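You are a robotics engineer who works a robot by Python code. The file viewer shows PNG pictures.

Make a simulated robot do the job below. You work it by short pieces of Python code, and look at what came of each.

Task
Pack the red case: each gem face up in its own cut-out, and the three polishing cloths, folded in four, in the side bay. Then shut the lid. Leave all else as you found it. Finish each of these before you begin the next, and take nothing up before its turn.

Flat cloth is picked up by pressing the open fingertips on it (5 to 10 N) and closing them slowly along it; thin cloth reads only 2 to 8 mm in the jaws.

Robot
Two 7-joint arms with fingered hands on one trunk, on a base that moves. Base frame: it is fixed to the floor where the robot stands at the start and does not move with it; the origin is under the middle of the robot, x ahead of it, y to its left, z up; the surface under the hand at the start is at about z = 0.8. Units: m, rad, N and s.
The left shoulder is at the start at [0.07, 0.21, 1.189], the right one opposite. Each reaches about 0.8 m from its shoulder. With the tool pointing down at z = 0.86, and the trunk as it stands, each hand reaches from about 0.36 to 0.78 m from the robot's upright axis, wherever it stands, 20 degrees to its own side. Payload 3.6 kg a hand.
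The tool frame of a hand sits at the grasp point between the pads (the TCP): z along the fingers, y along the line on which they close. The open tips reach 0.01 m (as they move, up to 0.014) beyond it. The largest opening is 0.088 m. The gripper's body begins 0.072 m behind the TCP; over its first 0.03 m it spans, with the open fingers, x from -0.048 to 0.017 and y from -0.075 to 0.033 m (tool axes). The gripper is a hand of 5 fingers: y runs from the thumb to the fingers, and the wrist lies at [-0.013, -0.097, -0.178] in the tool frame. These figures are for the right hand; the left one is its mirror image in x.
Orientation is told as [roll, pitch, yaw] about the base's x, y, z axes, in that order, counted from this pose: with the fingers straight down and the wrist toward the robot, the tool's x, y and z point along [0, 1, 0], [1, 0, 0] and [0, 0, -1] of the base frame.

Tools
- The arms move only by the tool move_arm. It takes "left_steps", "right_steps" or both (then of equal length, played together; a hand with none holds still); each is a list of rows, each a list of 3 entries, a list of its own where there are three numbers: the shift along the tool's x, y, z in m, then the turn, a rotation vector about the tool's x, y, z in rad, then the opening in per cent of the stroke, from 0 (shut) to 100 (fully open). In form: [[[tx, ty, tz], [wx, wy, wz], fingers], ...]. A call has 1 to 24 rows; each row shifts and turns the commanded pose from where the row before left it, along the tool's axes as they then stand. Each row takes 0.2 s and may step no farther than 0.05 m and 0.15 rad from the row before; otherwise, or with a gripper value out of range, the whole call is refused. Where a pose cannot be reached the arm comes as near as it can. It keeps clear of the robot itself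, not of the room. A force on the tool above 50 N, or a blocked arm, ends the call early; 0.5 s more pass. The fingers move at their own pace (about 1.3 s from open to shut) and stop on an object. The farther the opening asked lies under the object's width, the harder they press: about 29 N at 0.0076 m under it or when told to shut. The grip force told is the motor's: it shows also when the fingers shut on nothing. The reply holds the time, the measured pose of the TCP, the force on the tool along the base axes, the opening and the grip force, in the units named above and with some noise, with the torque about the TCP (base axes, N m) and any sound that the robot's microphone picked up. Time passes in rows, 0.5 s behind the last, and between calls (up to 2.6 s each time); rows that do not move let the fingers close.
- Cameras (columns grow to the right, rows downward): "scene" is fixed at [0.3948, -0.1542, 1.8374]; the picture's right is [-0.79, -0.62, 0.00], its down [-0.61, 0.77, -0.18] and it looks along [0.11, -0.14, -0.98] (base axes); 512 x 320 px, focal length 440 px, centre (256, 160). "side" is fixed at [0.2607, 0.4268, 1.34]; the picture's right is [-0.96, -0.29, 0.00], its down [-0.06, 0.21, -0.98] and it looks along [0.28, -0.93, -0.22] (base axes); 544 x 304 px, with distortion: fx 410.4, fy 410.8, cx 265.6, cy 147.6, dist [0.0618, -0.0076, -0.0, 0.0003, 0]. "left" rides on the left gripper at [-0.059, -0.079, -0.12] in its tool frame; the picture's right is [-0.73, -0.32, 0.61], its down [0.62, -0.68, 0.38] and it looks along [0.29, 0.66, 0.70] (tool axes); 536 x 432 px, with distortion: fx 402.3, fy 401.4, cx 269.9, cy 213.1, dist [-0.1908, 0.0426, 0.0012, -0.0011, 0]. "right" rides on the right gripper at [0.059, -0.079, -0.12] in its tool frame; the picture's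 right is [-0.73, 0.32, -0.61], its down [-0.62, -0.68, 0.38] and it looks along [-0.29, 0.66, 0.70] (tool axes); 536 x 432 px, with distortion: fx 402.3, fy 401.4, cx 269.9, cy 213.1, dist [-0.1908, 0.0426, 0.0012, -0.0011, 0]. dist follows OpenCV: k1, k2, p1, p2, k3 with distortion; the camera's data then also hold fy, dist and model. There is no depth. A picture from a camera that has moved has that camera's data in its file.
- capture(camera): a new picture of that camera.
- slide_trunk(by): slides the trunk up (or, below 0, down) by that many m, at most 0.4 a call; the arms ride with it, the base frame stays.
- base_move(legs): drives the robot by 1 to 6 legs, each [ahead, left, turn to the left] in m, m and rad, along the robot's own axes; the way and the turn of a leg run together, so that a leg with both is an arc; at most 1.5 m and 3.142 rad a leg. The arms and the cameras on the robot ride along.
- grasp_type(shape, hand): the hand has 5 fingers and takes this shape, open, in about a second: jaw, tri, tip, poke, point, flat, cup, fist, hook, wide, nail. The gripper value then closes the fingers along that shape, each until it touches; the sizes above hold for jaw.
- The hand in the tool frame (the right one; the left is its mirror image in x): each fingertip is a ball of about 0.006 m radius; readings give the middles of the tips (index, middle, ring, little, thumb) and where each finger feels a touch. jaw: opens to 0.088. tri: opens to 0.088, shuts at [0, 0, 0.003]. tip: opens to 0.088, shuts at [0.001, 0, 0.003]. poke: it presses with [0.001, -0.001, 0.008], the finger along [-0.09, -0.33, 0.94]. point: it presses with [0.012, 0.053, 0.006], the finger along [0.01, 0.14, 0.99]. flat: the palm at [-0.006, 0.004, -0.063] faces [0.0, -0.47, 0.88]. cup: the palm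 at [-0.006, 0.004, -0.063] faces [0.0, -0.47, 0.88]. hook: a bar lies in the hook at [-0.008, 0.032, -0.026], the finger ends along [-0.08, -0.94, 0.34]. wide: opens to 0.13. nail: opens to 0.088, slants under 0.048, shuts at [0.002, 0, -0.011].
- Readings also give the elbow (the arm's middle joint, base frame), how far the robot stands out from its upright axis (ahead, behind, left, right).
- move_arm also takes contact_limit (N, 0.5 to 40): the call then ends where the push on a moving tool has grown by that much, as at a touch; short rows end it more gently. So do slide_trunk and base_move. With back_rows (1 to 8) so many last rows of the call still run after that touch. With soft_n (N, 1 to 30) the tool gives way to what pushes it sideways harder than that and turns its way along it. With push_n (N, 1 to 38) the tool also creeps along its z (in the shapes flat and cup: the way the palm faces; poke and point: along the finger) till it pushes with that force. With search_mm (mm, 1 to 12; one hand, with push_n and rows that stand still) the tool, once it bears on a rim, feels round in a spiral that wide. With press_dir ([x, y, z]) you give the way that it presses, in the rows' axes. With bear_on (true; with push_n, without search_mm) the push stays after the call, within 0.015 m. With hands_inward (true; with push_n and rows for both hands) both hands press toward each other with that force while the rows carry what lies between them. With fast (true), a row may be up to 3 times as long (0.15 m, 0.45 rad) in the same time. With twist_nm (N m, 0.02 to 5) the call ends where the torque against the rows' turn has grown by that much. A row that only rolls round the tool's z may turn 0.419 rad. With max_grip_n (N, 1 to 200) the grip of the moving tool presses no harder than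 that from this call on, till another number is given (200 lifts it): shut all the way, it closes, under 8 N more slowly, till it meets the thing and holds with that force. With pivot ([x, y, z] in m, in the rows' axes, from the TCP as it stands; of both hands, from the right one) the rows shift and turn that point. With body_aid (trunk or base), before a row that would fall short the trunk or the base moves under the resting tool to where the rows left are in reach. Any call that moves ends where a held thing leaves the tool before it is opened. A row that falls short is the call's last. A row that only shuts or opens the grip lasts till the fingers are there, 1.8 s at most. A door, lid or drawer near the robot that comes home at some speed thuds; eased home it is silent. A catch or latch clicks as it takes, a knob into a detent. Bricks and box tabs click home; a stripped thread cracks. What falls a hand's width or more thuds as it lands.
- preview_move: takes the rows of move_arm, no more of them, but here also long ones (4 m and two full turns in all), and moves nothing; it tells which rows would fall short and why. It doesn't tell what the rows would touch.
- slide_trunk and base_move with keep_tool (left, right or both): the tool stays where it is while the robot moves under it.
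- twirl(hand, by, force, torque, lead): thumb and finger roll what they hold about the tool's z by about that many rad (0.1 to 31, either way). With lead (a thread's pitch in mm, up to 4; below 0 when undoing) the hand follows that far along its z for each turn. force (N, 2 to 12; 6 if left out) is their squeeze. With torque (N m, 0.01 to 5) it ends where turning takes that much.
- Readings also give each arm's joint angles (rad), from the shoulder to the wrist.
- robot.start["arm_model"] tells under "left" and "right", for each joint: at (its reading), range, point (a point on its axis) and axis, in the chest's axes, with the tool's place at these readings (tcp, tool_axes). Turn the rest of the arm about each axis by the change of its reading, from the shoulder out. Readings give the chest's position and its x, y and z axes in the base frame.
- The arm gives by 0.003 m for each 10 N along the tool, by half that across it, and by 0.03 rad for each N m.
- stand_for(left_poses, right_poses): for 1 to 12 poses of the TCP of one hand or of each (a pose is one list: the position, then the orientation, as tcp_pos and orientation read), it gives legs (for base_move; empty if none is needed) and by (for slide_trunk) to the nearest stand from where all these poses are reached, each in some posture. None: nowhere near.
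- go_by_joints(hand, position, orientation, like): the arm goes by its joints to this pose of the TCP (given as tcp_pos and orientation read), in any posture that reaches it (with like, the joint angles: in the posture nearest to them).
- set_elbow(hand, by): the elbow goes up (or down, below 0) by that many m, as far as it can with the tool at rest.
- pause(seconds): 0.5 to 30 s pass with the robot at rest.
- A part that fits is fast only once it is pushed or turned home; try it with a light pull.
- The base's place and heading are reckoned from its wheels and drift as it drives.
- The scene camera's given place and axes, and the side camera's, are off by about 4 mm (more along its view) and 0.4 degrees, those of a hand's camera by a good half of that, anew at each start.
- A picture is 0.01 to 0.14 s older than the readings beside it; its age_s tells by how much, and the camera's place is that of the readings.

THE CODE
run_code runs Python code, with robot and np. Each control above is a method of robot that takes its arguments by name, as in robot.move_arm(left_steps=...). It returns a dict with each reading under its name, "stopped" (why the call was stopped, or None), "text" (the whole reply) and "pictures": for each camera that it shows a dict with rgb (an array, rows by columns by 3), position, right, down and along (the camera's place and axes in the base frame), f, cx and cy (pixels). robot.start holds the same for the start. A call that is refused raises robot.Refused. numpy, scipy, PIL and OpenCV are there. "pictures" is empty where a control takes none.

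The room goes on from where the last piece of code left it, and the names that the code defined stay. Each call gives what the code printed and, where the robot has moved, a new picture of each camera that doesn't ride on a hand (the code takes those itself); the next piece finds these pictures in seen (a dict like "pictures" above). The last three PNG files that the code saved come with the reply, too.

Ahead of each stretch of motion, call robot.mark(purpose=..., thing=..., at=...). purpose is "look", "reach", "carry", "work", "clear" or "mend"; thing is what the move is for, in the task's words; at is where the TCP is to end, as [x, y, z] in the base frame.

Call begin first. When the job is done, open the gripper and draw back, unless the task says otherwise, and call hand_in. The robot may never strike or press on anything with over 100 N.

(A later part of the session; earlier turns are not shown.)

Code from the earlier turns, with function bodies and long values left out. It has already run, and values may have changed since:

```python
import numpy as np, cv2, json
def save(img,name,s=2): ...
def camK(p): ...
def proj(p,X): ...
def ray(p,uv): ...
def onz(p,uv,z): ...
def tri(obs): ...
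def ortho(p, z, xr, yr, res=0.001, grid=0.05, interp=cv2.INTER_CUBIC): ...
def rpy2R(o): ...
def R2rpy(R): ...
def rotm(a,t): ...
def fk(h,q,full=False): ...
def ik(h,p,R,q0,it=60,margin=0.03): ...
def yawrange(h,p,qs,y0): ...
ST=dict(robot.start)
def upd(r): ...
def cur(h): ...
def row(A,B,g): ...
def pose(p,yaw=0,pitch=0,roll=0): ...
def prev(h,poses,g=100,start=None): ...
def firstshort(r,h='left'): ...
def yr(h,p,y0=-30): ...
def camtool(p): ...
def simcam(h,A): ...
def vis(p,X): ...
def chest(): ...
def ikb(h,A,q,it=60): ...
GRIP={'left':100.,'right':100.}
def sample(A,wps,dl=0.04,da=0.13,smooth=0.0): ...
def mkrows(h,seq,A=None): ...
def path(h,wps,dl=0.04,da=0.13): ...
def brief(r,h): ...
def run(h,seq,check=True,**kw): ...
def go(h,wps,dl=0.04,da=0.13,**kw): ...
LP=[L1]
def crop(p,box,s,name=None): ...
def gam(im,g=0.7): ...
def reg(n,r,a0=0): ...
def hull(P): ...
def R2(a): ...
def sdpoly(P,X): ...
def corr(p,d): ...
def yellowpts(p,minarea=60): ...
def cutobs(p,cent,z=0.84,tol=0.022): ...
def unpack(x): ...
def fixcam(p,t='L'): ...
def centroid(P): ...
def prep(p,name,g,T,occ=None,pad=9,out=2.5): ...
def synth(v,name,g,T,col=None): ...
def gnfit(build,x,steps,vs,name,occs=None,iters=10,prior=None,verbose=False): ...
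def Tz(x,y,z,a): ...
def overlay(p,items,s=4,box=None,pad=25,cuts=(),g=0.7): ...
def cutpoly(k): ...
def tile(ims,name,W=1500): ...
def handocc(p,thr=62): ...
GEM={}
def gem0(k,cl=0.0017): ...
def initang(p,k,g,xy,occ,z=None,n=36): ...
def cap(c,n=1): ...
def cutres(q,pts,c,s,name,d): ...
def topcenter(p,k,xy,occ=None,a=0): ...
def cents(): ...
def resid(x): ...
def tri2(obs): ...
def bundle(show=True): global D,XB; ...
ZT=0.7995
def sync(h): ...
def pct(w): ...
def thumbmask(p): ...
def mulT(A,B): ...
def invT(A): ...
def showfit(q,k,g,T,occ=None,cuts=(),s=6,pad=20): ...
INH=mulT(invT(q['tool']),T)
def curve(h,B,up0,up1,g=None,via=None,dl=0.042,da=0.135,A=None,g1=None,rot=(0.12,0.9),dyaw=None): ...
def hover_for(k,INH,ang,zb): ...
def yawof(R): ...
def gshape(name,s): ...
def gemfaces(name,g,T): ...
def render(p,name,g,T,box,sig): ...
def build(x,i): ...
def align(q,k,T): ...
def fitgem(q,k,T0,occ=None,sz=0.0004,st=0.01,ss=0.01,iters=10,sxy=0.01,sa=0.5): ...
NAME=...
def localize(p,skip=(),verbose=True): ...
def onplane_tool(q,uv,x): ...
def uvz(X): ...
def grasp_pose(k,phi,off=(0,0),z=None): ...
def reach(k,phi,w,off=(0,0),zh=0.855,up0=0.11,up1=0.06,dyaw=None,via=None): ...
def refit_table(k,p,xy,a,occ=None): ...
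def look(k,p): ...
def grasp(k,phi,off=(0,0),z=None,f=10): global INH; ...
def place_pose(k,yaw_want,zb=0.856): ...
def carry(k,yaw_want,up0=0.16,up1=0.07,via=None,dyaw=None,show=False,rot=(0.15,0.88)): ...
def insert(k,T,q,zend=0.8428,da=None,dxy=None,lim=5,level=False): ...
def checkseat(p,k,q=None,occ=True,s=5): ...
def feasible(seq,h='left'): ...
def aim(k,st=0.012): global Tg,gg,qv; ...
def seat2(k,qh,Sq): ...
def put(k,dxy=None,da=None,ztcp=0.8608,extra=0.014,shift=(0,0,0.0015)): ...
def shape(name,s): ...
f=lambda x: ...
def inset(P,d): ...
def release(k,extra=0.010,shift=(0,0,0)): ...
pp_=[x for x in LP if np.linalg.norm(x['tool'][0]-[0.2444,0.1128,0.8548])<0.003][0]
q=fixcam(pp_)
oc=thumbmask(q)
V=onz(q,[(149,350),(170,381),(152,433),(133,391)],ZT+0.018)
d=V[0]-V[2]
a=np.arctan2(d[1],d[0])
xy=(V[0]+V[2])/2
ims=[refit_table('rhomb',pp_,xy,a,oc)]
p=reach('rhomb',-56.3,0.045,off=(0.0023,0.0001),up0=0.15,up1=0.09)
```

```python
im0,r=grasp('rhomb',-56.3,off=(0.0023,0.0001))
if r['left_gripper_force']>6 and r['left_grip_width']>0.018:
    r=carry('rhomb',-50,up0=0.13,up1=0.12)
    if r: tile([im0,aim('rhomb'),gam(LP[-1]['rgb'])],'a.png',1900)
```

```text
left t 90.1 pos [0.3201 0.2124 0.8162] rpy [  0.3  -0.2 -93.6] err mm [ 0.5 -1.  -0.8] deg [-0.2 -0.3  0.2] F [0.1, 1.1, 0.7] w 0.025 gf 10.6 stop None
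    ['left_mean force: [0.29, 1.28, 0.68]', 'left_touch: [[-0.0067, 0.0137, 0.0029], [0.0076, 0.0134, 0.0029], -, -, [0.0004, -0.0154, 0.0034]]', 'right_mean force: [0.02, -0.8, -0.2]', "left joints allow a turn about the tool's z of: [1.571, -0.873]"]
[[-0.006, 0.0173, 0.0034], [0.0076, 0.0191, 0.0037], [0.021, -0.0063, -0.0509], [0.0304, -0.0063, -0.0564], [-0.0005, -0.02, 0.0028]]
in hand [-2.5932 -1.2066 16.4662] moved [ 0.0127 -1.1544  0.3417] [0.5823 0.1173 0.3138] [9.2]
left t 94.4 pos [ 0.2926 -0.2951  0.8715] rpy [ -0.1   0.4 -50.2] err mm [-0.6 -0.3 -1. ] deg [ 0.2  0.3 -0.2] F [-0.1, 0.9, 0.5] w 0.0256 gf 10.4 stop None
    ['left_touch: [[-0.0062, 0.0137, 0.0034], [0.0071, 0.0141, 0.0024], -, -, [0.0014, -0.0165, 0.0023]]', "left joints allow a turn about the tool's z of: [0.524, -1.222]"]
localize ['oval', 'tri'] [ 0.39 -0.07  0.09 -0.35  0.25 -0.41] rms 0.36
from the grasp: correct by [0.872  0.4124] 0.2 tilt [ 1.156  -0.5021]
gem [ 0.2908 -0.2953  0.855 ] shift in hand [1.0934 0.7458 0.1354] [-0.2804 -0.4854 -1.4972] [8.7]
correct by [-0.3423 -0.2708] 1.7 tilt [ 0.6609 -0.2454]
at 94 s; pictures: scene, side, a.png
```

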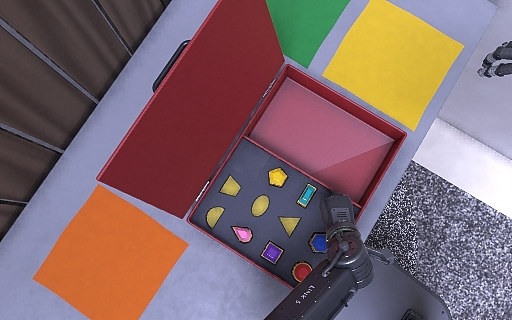

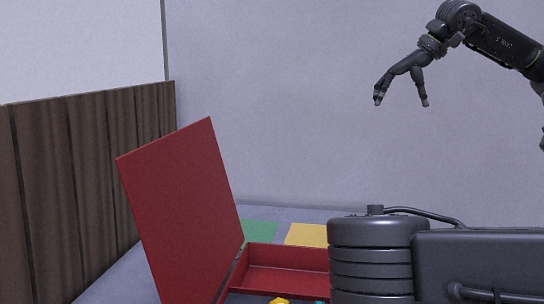

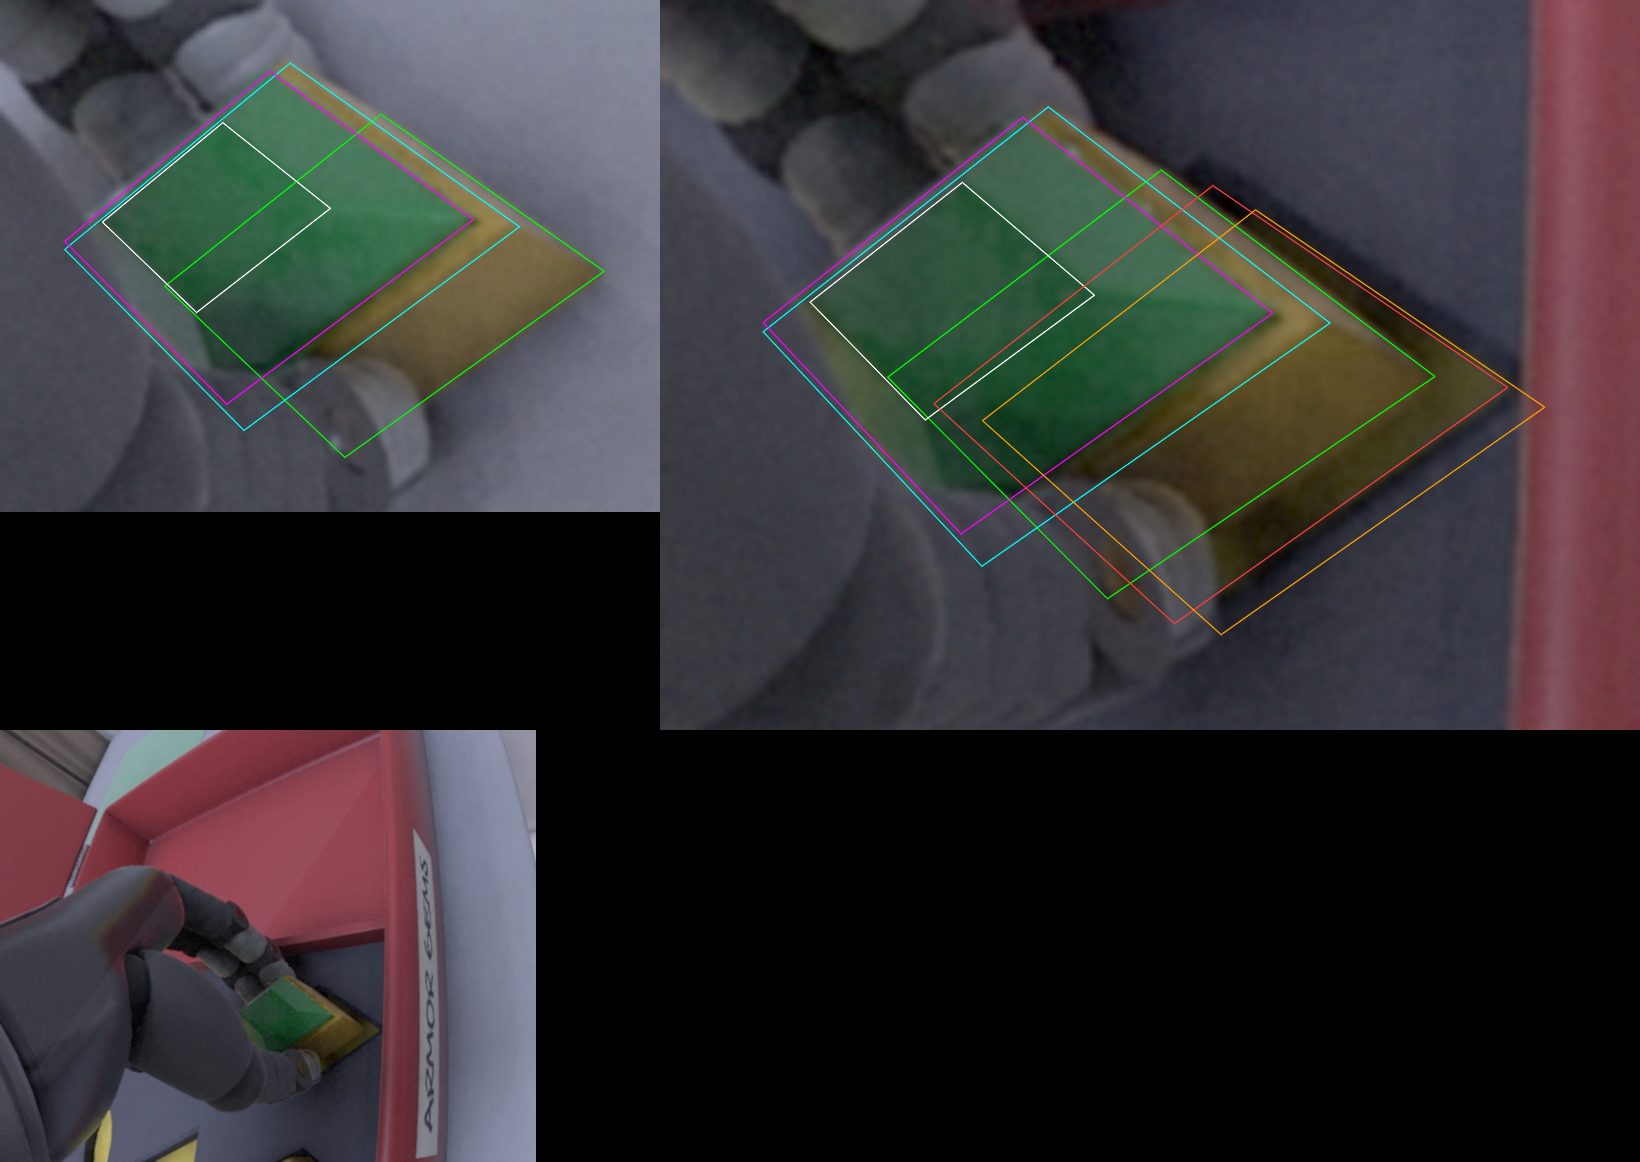

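```python
put('rhomb',(-0.0002,-0.0002),1.5,extra=0.011,shift=(0,0.0005,0.0015))
```

```text
left t 95.7 pos [ 0.2926 -0.2949  0.8612] rpy [ -0.1   0.5 -48.7] err mm [0.2 0.4 0.4] deg [ 0.1  0.1 -0. ] F [0.0, -0.4, -0.3] w 0.0232 gf 10.3 stop None
    ['left_touch: [[-0.0067, 0.0138, 0.0034], [0.0074, 0.014, 0.0023], -, -, [0.0, -0.0162, 0.0029]]', "left joints allow a turn about the tool's z of: [0.524, -1.222]"]
gem bottom z 0.8447
left t 96.7 pos [ 0.2922 -0.2943  0.8627] rpy [ -0.2   0.4 -48.7] err mm [-0.4  0.1  0. ] deg [-0.2  0.   0. ] F [0.0, -0.5, 0.1] w 0.0337 gf 0.1 stop None
    ["left joints allow a turn about the tool's z of: [0.524, -1.222]"]
rhomb seat: z 0.8396 offset [-0.2  0.1] turn/tilt 0.4 [0.3 0. ] [9.6]
[[-0.0066, 0.023, 0.0035], [0.0069, 0.0231, 0.0031], [0.0206, -0.0038, -0.054], [0.0308, -0.0042, -0.0591], [-0.0001, -0.0245, 0.0027]]
at 97 s; pictures: scene, side, a.png
```

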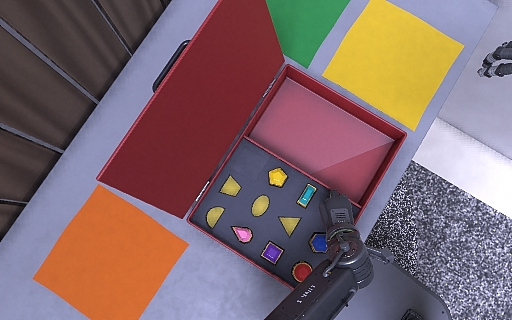

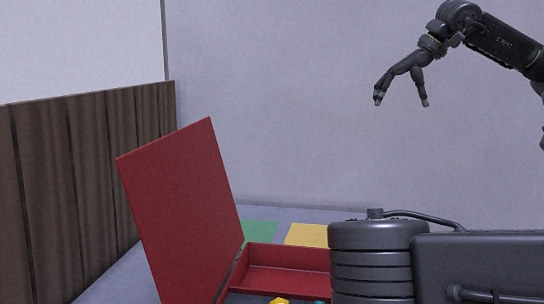

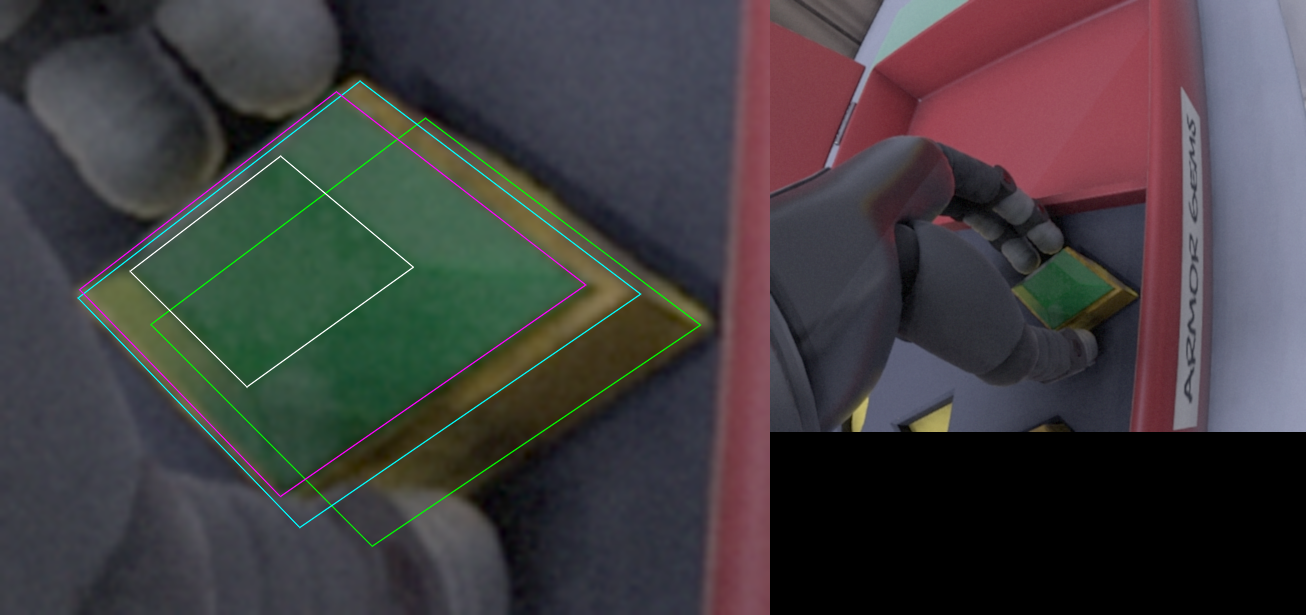

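```python
sync('left')
G=np.array([[x,y,0.81] for x in np.arange(0.18,0.37,0.025) for y in np.arange(0.18,0.39,0.025)])
res=[]
for x in (0.14,0.17,0.2,0.24,0.28,0.32):
  for y in (0.1,0.15,0.2,0.25,0.3,0.35):
    for z in (0.9,0.94,0.98):
      for yaw in (-150,-130,-110,-90,-70,-50,-30,-10,10,30):
        A=pose([x,y,z],yaw); v=vis(simcam('left',A),G).mean()
        res.append((round(v-0.8*np.linalg.norm(A[0]-[0.22,0.22,0.87]),3),round(v,2),x,y,z,yaw))
res.sort(reverse=True); n=0
for rr in res[:60]:
    B=pose(rr[2:5],rr[5]); f=feasible(curve('left',B,0.12,0.01,rot=(0.15,1)))
    if f[0] is None: print(rr); n+=1
    if n>10: break
```

```text
(np.float64(0.835), np.float64(0.97), 0.24, 0.35, 0.98, -50)
(np.float64(0.825), np.float64(0.94), 0.24, 0.35, 0.94, -50)
(np.float64(0.793), np.float64(0.93), 0.2, 0.35, 0.98, -50)
(np.float64(0.781), np.float64(0.89), 0.24, 0.35, 0.9, -50)
(np.float64(0.781), np.float64(0.89), 0.2, 0.35, 0.9, -30)
(np.float64(0.779), np.float64(0.92), 0.24, 0.35, 0.98, -70)
(np.float64(0.761), np.float64(0.89), 0.28, 0.35, 0.94, -70)
(np.float64(0.756), np.float64(0.89), 0.32, 0.35, 0.9, -90)
(np.float64(0.756), np.float64(0.88), 0.24, 0.35, 0.94, -30)
(np.float64(0.756), np.float64(0.88), 0.2, 0.35, 0.94, -50)
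(np.float64(0.753), np.float64(0.86), 0.24, 0.35, 0.9, -30)
at 97 s; pictures: scene, side
```

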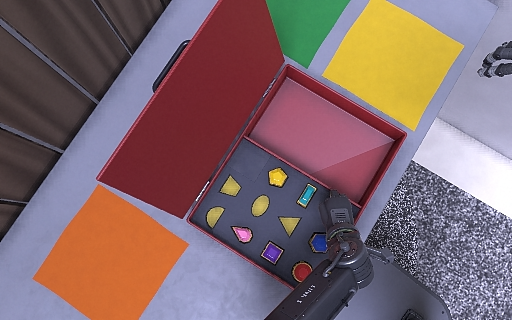

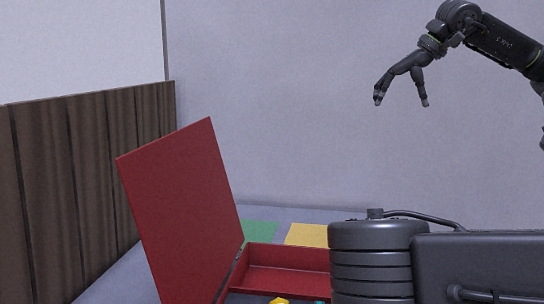

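```python
B=pose([0.24,0.345,0.92],-48)
robot.mark(purpose='reach',thing='remaining gems',at=[0.24,0.345,0.92])
r=run('left',curve('left',B,0.12,0.03,rot=(0.15,1),g1=pct(0.05)))
LP.append(cap('left',4)); pv_=LP[-1]; save(gam(pv_['rgb']),'l1.png',2)
save(gam(ortho(fixcam(pv_),0.815,(0.13,0.5),(0.0,0.47),res=0.0005)),'b.png',1)
```

```text
left t 101.5 pos [0.2389 0.345  0.9197] rpy [  0.2  -0.1 -47.9] err mm [-1.1  0.  -0.3] deg [ 0.  -0.2  0.1] F [-0.1, -0.2, -0.1] w 0.0497 gf 0.0 stop None
    ["left joints allow a turn about the tool's z of: [0.524, -1.92]"]
at 101 s; pictures: scene, side, l1.png, b.png
```

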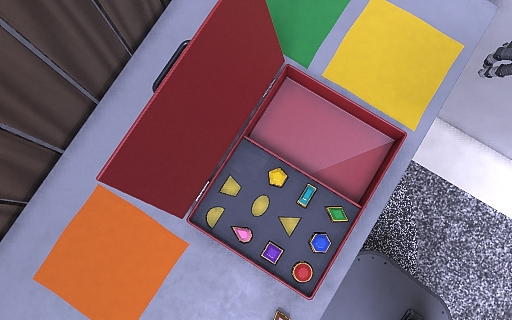

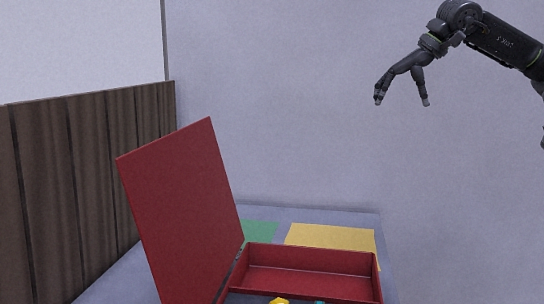

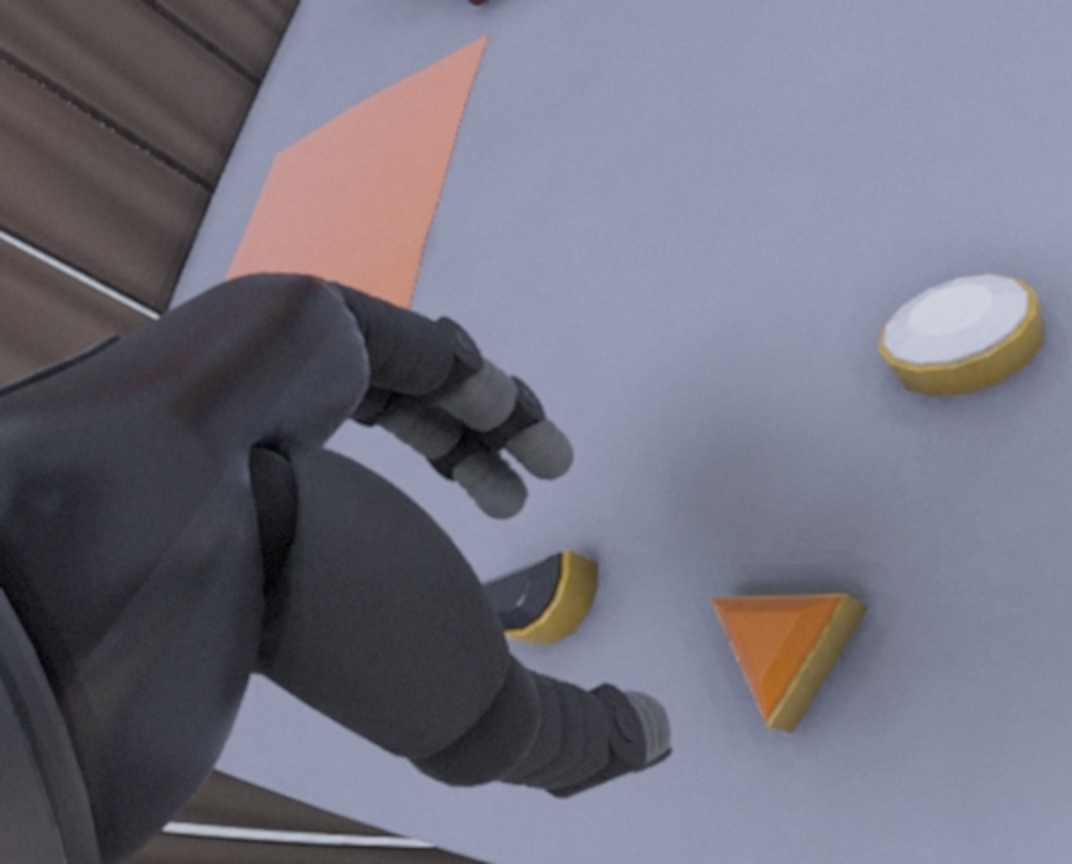

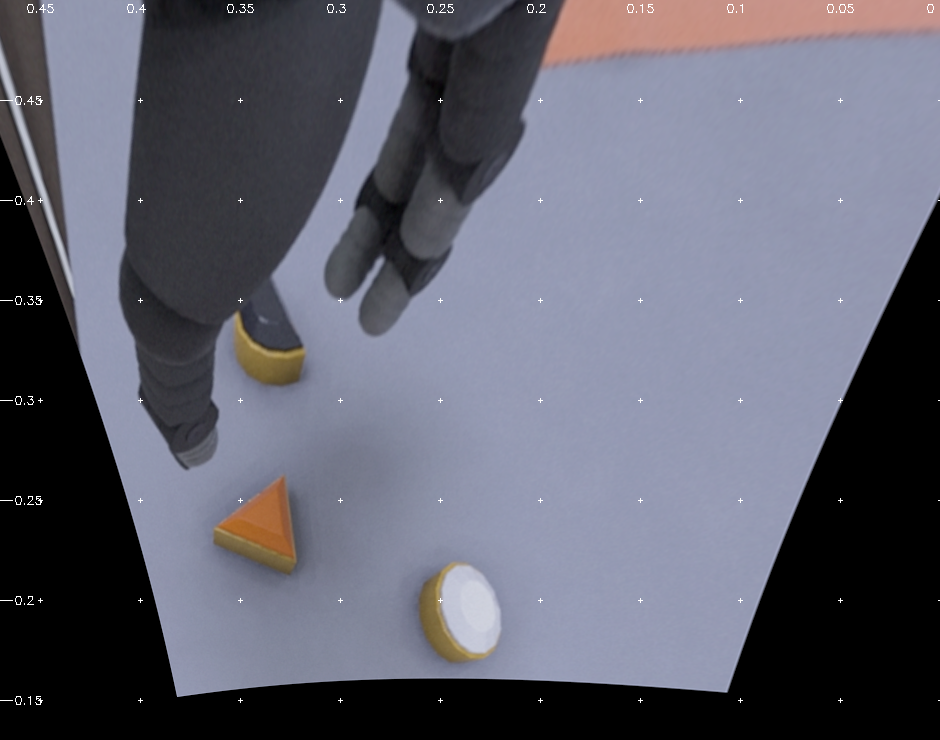

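```python
q=fixcam(pv_); oc=thumbmask(q)
ims=[refit_table('tri',pv_,(0.239,0.338),np.radians(-23),oc),refit_table('oval',pv_,(0.193,0.238),np.radians(110),oc),refit_table('half',pv_,(0.337,0.333),np.radians(118),oc)]
ims.append(overlay(fixcam(LP[1]),[('half',GEM['half']['g'],GEM['half']['T'])],6))
tile(ims,'b.png',1900)
sync('left'); G=grasp_pose('tri',0,(0.0035,0)); B=(np.r_[G[0][:2],0.853],G[1])
robot.mark(purpose='reach',thing=NAME['tri'],at=[float(v) for v in G[0]])
GRIP['left']=pct(0.05)
r=go('left',[B]); LP.append(cap('left',4)); look('tri',LP[-1])
```

```text
tri [0.2382 0.3382 0.7996] -22.6 scale 0.992 [6.8]
oval [0.1946 0.2371 0.7995] 107.5 scale 0.998 [4.9]
half [0.3377 0.3362 0.7995] 122.9 scale 0.998 [11.1]
left t 102.9 pos [0.2411 0.3359 0.8532] rpy [ -0.4  -0.3 -22.8] err mm [-0.4 -1.   0.2] deg [-0.5 -0.1 -0.2] F [0.0, -0.5, 0.0] w 0.0499 gf 0.1 stop None
    ["left joints allow a turn about the tool's z of: [1.745, -0.175]"]
tri [0.2385 0.3385 0.7994] -22.1 scale 1.007 [8.0]
at 103 s; pictures: scene, side, b.png, a.png
```

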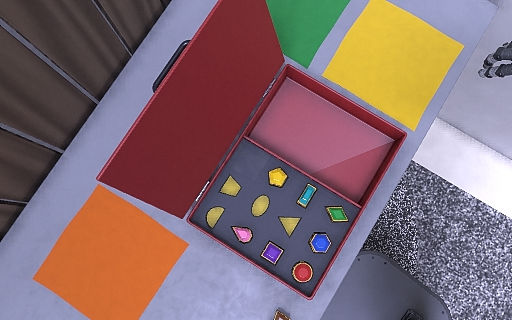

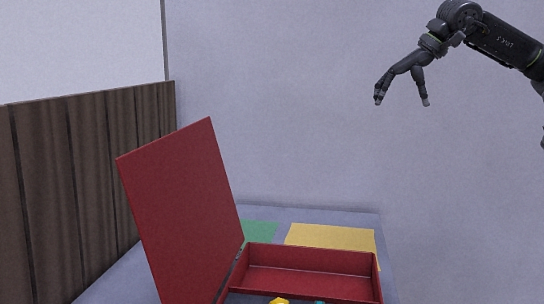

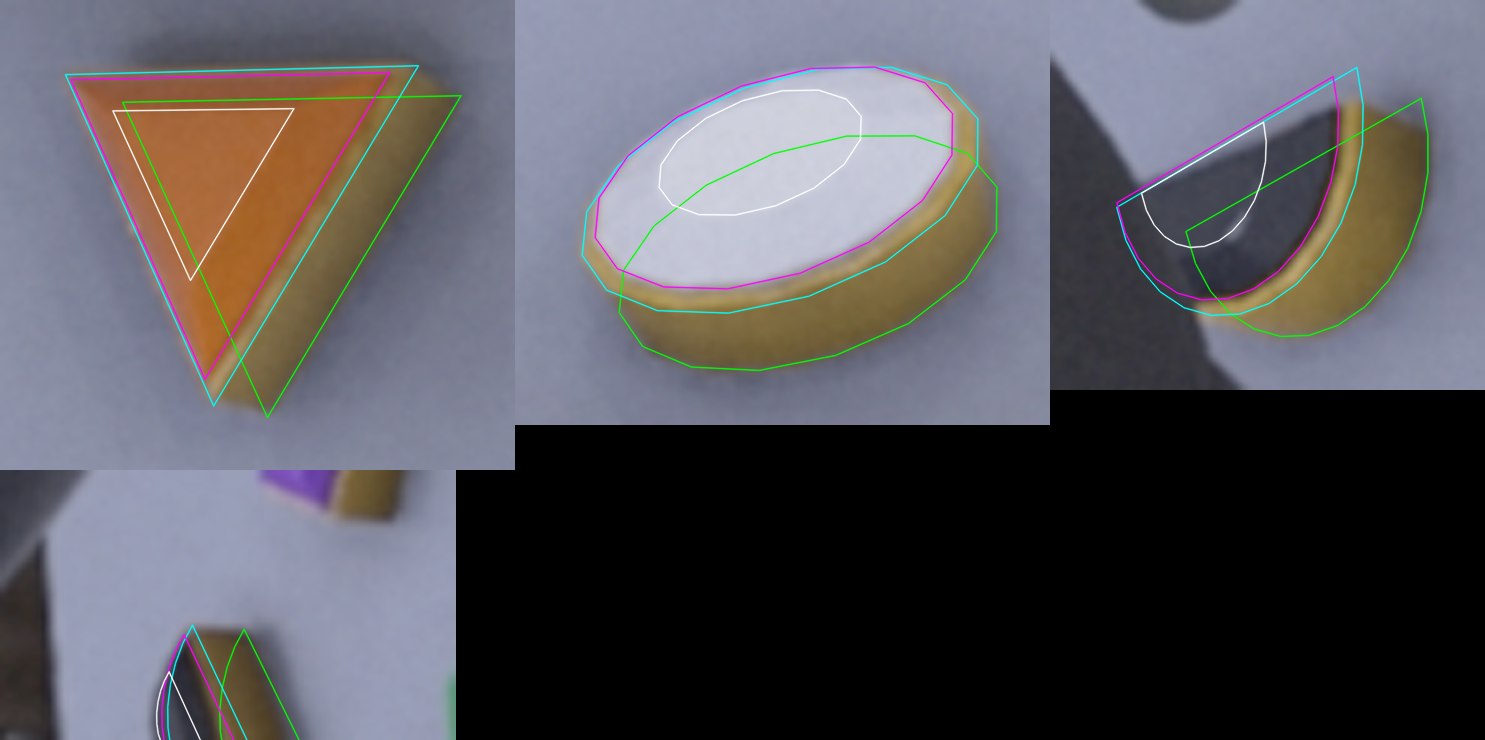

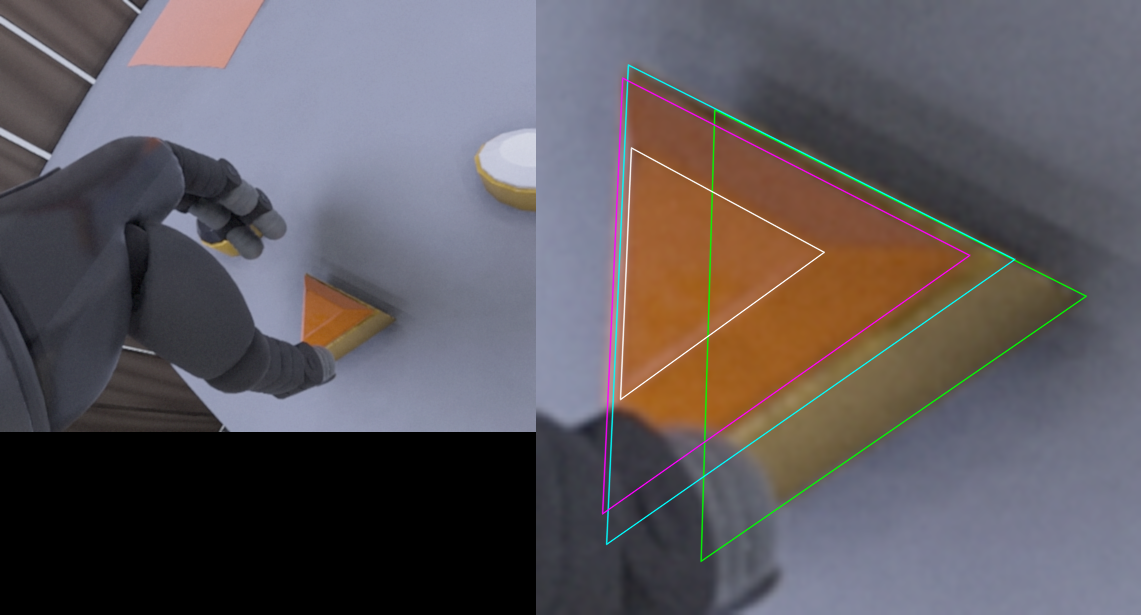

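```python
NAME.update(tri='orange triangular gem',oval='white oval gem',half='black half-moon gem')
im0,r=grasp('tri',0,off=(0.003,0))
nt=str(r.get('left_touch','')).count('[')-1; print(r.get('left_touch'))
tile([im0,gam(LP[-1]['rgb'])],'a.png',1900)
good=r['left_gripper_force']>6 and r['left_grip_width']>0.018 and abs(INH[0][0])<0.003
if good:
    r=carry('tri',6,up0=0.13,up1=0.13)
    if r: tile([im0,aim('tri'),gam(LP[-1]['rgb'])],'a.png',1900)
```

```text
left t 105.6 pos [0.2414 0.3389 0.8163] rpy [  0.5   0.3 -21.9] err mm [ 0.1  1.5 -0.7] deg [0.6 0.1 0.2] F [0.1, -0.7, 0.0] w 0.0247 gf 7.5 stop None
    ['left_mean force: [-0.01, -0.66, -0.09]', 'left_touch: [[-0.0033, 0.0174, 0.0037], [0.0028, 0.0089, 0.0042], -, -, [-0.0002, -0.0211, 0.0031]]', 'right_mean force: [0.72, -0.37, -0.28]', "left joints allow a turn about the tool's z of: [2.094, 0.0]"]
[[-0.0078, 0.02, 0.0037], [0.0072, 0.0112, 0.0047], [0.0214, -0.0059, -0.0465], [0.0298, -0.0076, -0.0514], [0.0, -0.0259, 0.0027]]
in hand [-1.0446 -6.712  17.2119] moved [-3.8292  1.9806 -0.3032] [ 0.5321 -0.2421 -0.0127] [11.7]
[[-0.0033, 0.0174, 0.0037], [0.0028, 0.0089, 0.0042], None, None, [-0.0002, -0.0211, 0.0031]]
left t 110.6 pos [ 0.3659 -0.2115  0.8751] rpy [-0.3  0.1  6.5] err mm [0.7 0.2 1.9] deg [-0.3  0.1 -0.1] F [-0.2, -1.0, -1.0] w 0.0225 gf 7.6 stop None
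    ['left_touch: [[-0.0043, 0.0162, 0.0029], [0.0052, 0.0106, 0.0042], -, -, [0.0012, -0.0183, 0.0017]]', "left joints allow a turn about the tool's z of: [2.793, -1.047]"]
localize ['trap', 'oval'] [ 0.23 -0.13 -0.02 -0.57  0.34  0.27] rms 0.52
from the grasp: correct by [-0.8174  0.195 ] 0.1 tilt [-0.2345  0.1844]
gem [ 0.3621 -0.2131  0.8584] shift in hand [2.5798 0.8333 0.5284] [-1.154  -0.0947  1.3419] [13.0]
correct by [-3.4247 -0.3581] -1.3 tilt [-0.3469  1.3315]
at 111 s; pictures: scene, side, a.png
```

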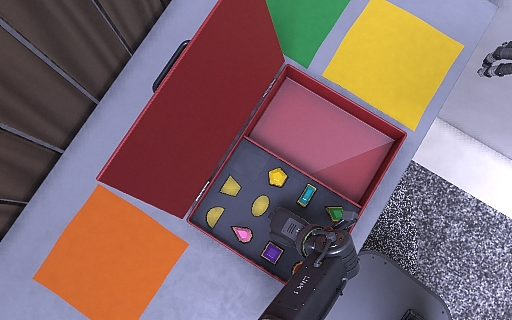

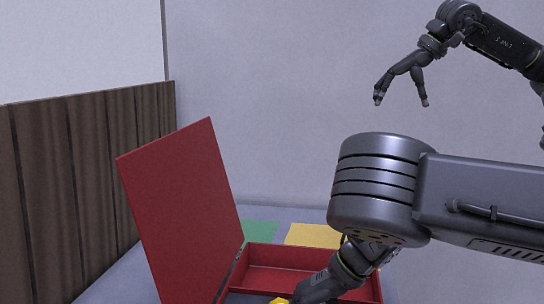

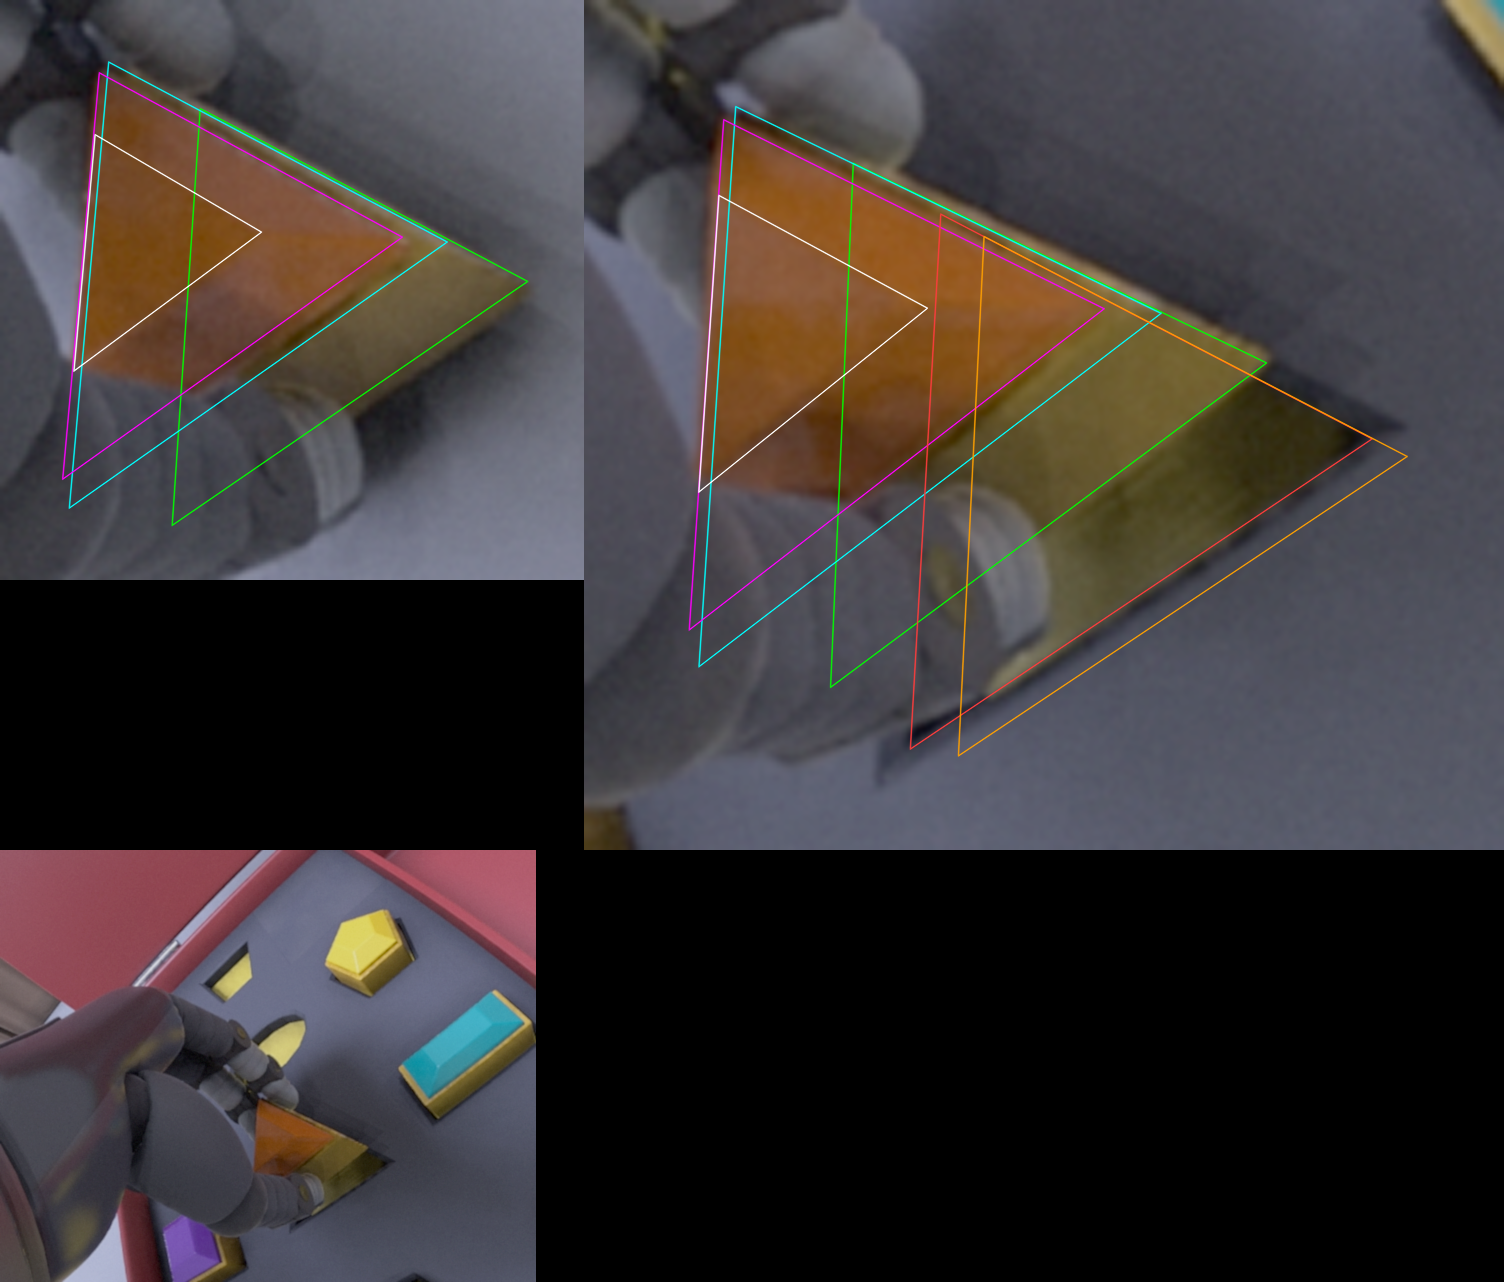

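```python
put('tri',(-0.0032,-0.0003),-1.3,extra=0.024,ztcp=0.8612)
```

```text
left t 111.9 pos [ 0.3628 -0.2121  0.8616] rpy [-0.3  0.2  5.5] err mm [ 0.1 -0.2  0.4] deg [-0.   0.1  0.3] F [-0.2, 0.2, -0.1] w 0.0225 gf 6.8 stop None
    ['left_touch: [[-0.0047, 0.0158, 0.0031], [0.0047, 0.0098, 0.0039], -, -, [0.0011, -0.0184, 0.0025]]', "left joints allow a turn about the tool's z of: [1.396, -1.047]"]
gem bottom z 0.8449
left t 113.0 pos [ 0.3632 -0.2122  0.8631] rpy [-0.3  0.2  5.5] err mm [ 0.4 -0.1  0. ] deg [0. 0. 0.] F [-0.4, 0.3, 0.0] w 0.043 gf 0.1 stop None
    ["left joints allow a turn about the tool's z of: [1.396, -1.047]"]
tri seat: z 0.8394 offset [0.5 0.3] turn/tilt 0.9 [-1.  -3.9] [13.4]
[[-0.0069, 0.029, 0.0032], [0.0077, 0.0275, 0.0027], [0.0203, -0.0054, -0.0532], [0.0312, -0.0063, -0.0575], [0.0007, -0.0311, 0.0033]]
at 113 s; pictures: scene, side, a.png
```

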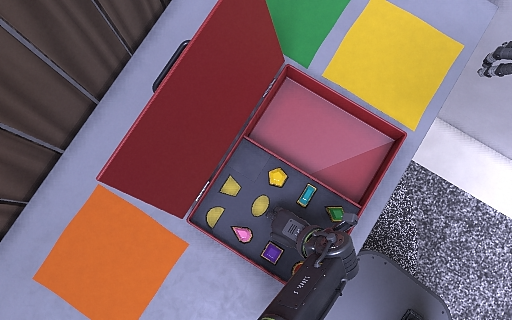

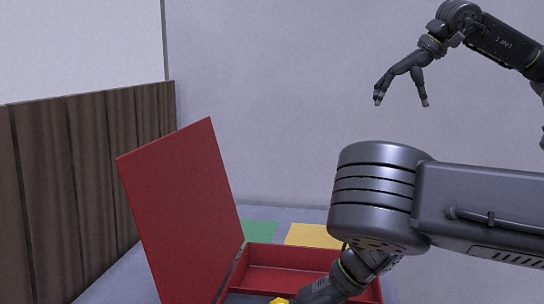

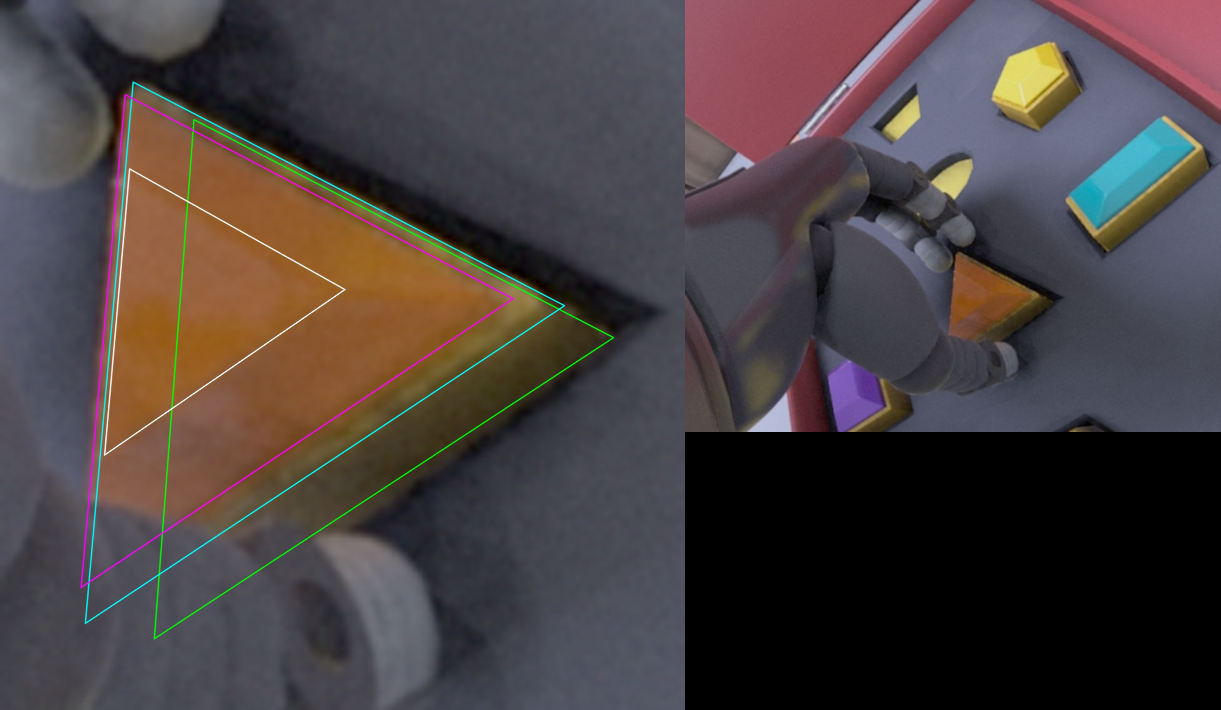

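```python
p=reach('oval',180,0.045,off=(-0.0012,0),up0=0.14,up1=0.09)
if p is not None: look('oval',p); print(ST['left_joint angles'])
```

```text
left t 116.9 pos [0.1951 0.238  0.8564] rpy [  0.    0.  -72.6] err mm [0.1 2.  1.4] deg [ 0.  -0.  -0.1] F [0.5, 1.0, 0.4] w 0.0446 gf 0.0 stop None
    ["left joints allow a turn about the tool's z of: [1.396, -0.698]"]
oval [0.1947 0.2372 0.7993] 106.9 scale 0.999 [5.7]
[1.663, 1.766, -2.175, 1.92, 2.1, -0.894, -1.475]
at 117 s; pictures: scene, side, a.png
```

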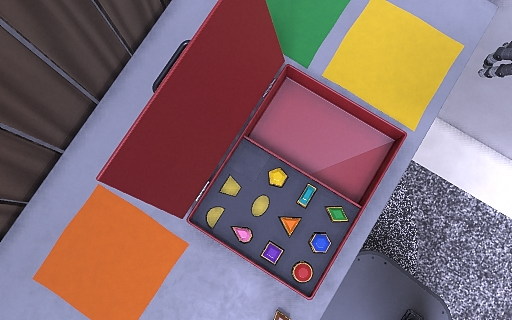

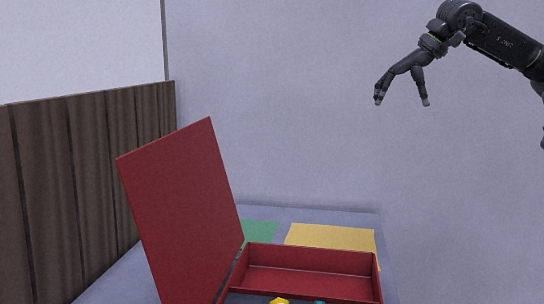

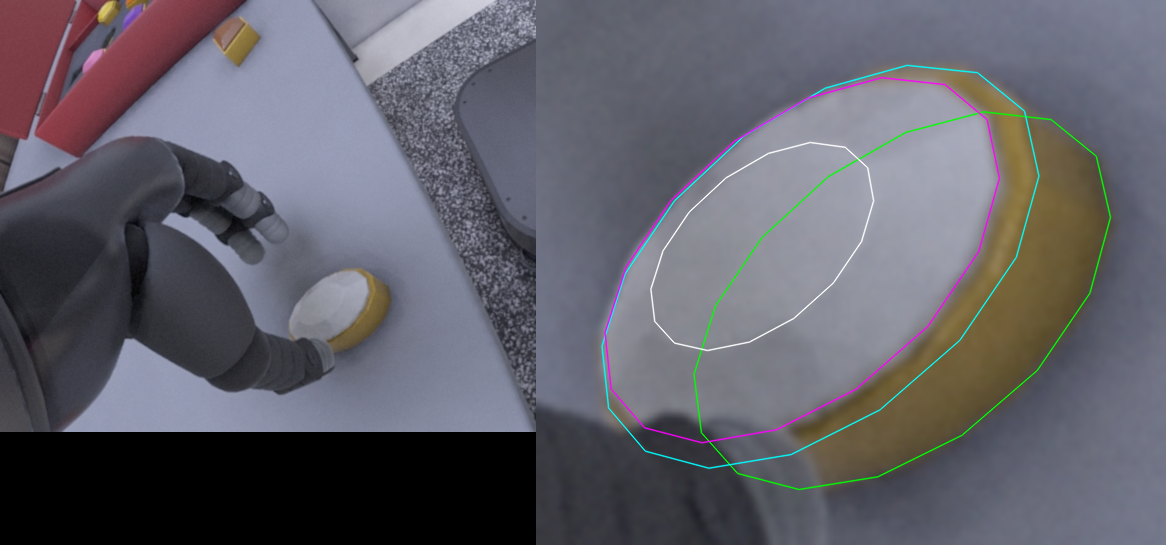

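```python
im0,r=grasp('oval',180,off=(-0.0012,0))
tile([im0,gam(LP[-1]['rgb'])],'a.png',1900)
if r['left_gripper_force']>6 and r['left_grip_width']>0.018:
    r=carry('oval',6,up0=0.13,up1=0.13)
    if r: tile([im0,aim('oval'),gam(LP[-1]['rgb'])],'a.png',1900)
```

```text
left t 120.2 pos [0.1959 0.2347 0.8161] rpy [  0.    0.  -73.1] err mm [ 0.9 -1.4 -0.9] deg [0. 0. 0.] F [0.7, 1.8, 2.2] w 0.0239 gf 10.1 stop None
    ['left_mean force: [0.5, 1.4, 0.86]', 'left_touch: [[-0.0062, 0.013, 0.0026], [0.0058, 0.0124, 0.0023], -, -, [-0.0005, -0.0157, 0.0024]]', 'right_mean force: [-0.09, -0.5, -0.17]', "left joints allow a turn about the tool's z of: [2.443, -0.524]"]
[[-0.0077, 0.0169, 0.0035], [0.007, 0.0157, 0.0028], [0.0208, -0.0056, -0.0542], [0.0308, -0.006, -0.0588], [0.0001, -0.0204, 0.0017]]
in hand [-0.3131 -1.0566 16.6975] moved [ 0.5433 -1.6165  0.0678] [ 0.0732 -0.2674 -0.8111] [8.0]
left t 124.8 pos [ 0.4355 -0.2042  0.8711] rpy [ 0.  -0.3  7.2] err mm [-1.   0.1 -1.6] deg [ 0.  -0.3 -0. ] F [0.0, 0.0, 0.0] w 0.0238 gf 10.8 stop None
    ['left_touch: [[-0.0059, 0.0132, 0.0032], [0.006, 0.012, 0.0031], -, -, [0.0003, -0.0161, 0.002]]', "left joints allow a turn about the tool's z of: [1.047, -1.047]"]
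localize ['trap'] [ 0.13  0.15 -3.28 -0.02 -0.05 -0.11] rms 0.73
from the grasp: correct by [3.0965 1.0694] 0.0 tilt [-0.2518 -0.3212]
gem [ 0.4324 -0.2054  0.8565] shift in hand [ 0.3468  0.6142 -0.0218] [-0.7889  1.3348 -0.1639] [6.8]
correct by [3.0759 0.6476] 0.2 tilt [1.0831 0.4665]
at 125 s; pictures: scene, side, a.png
```

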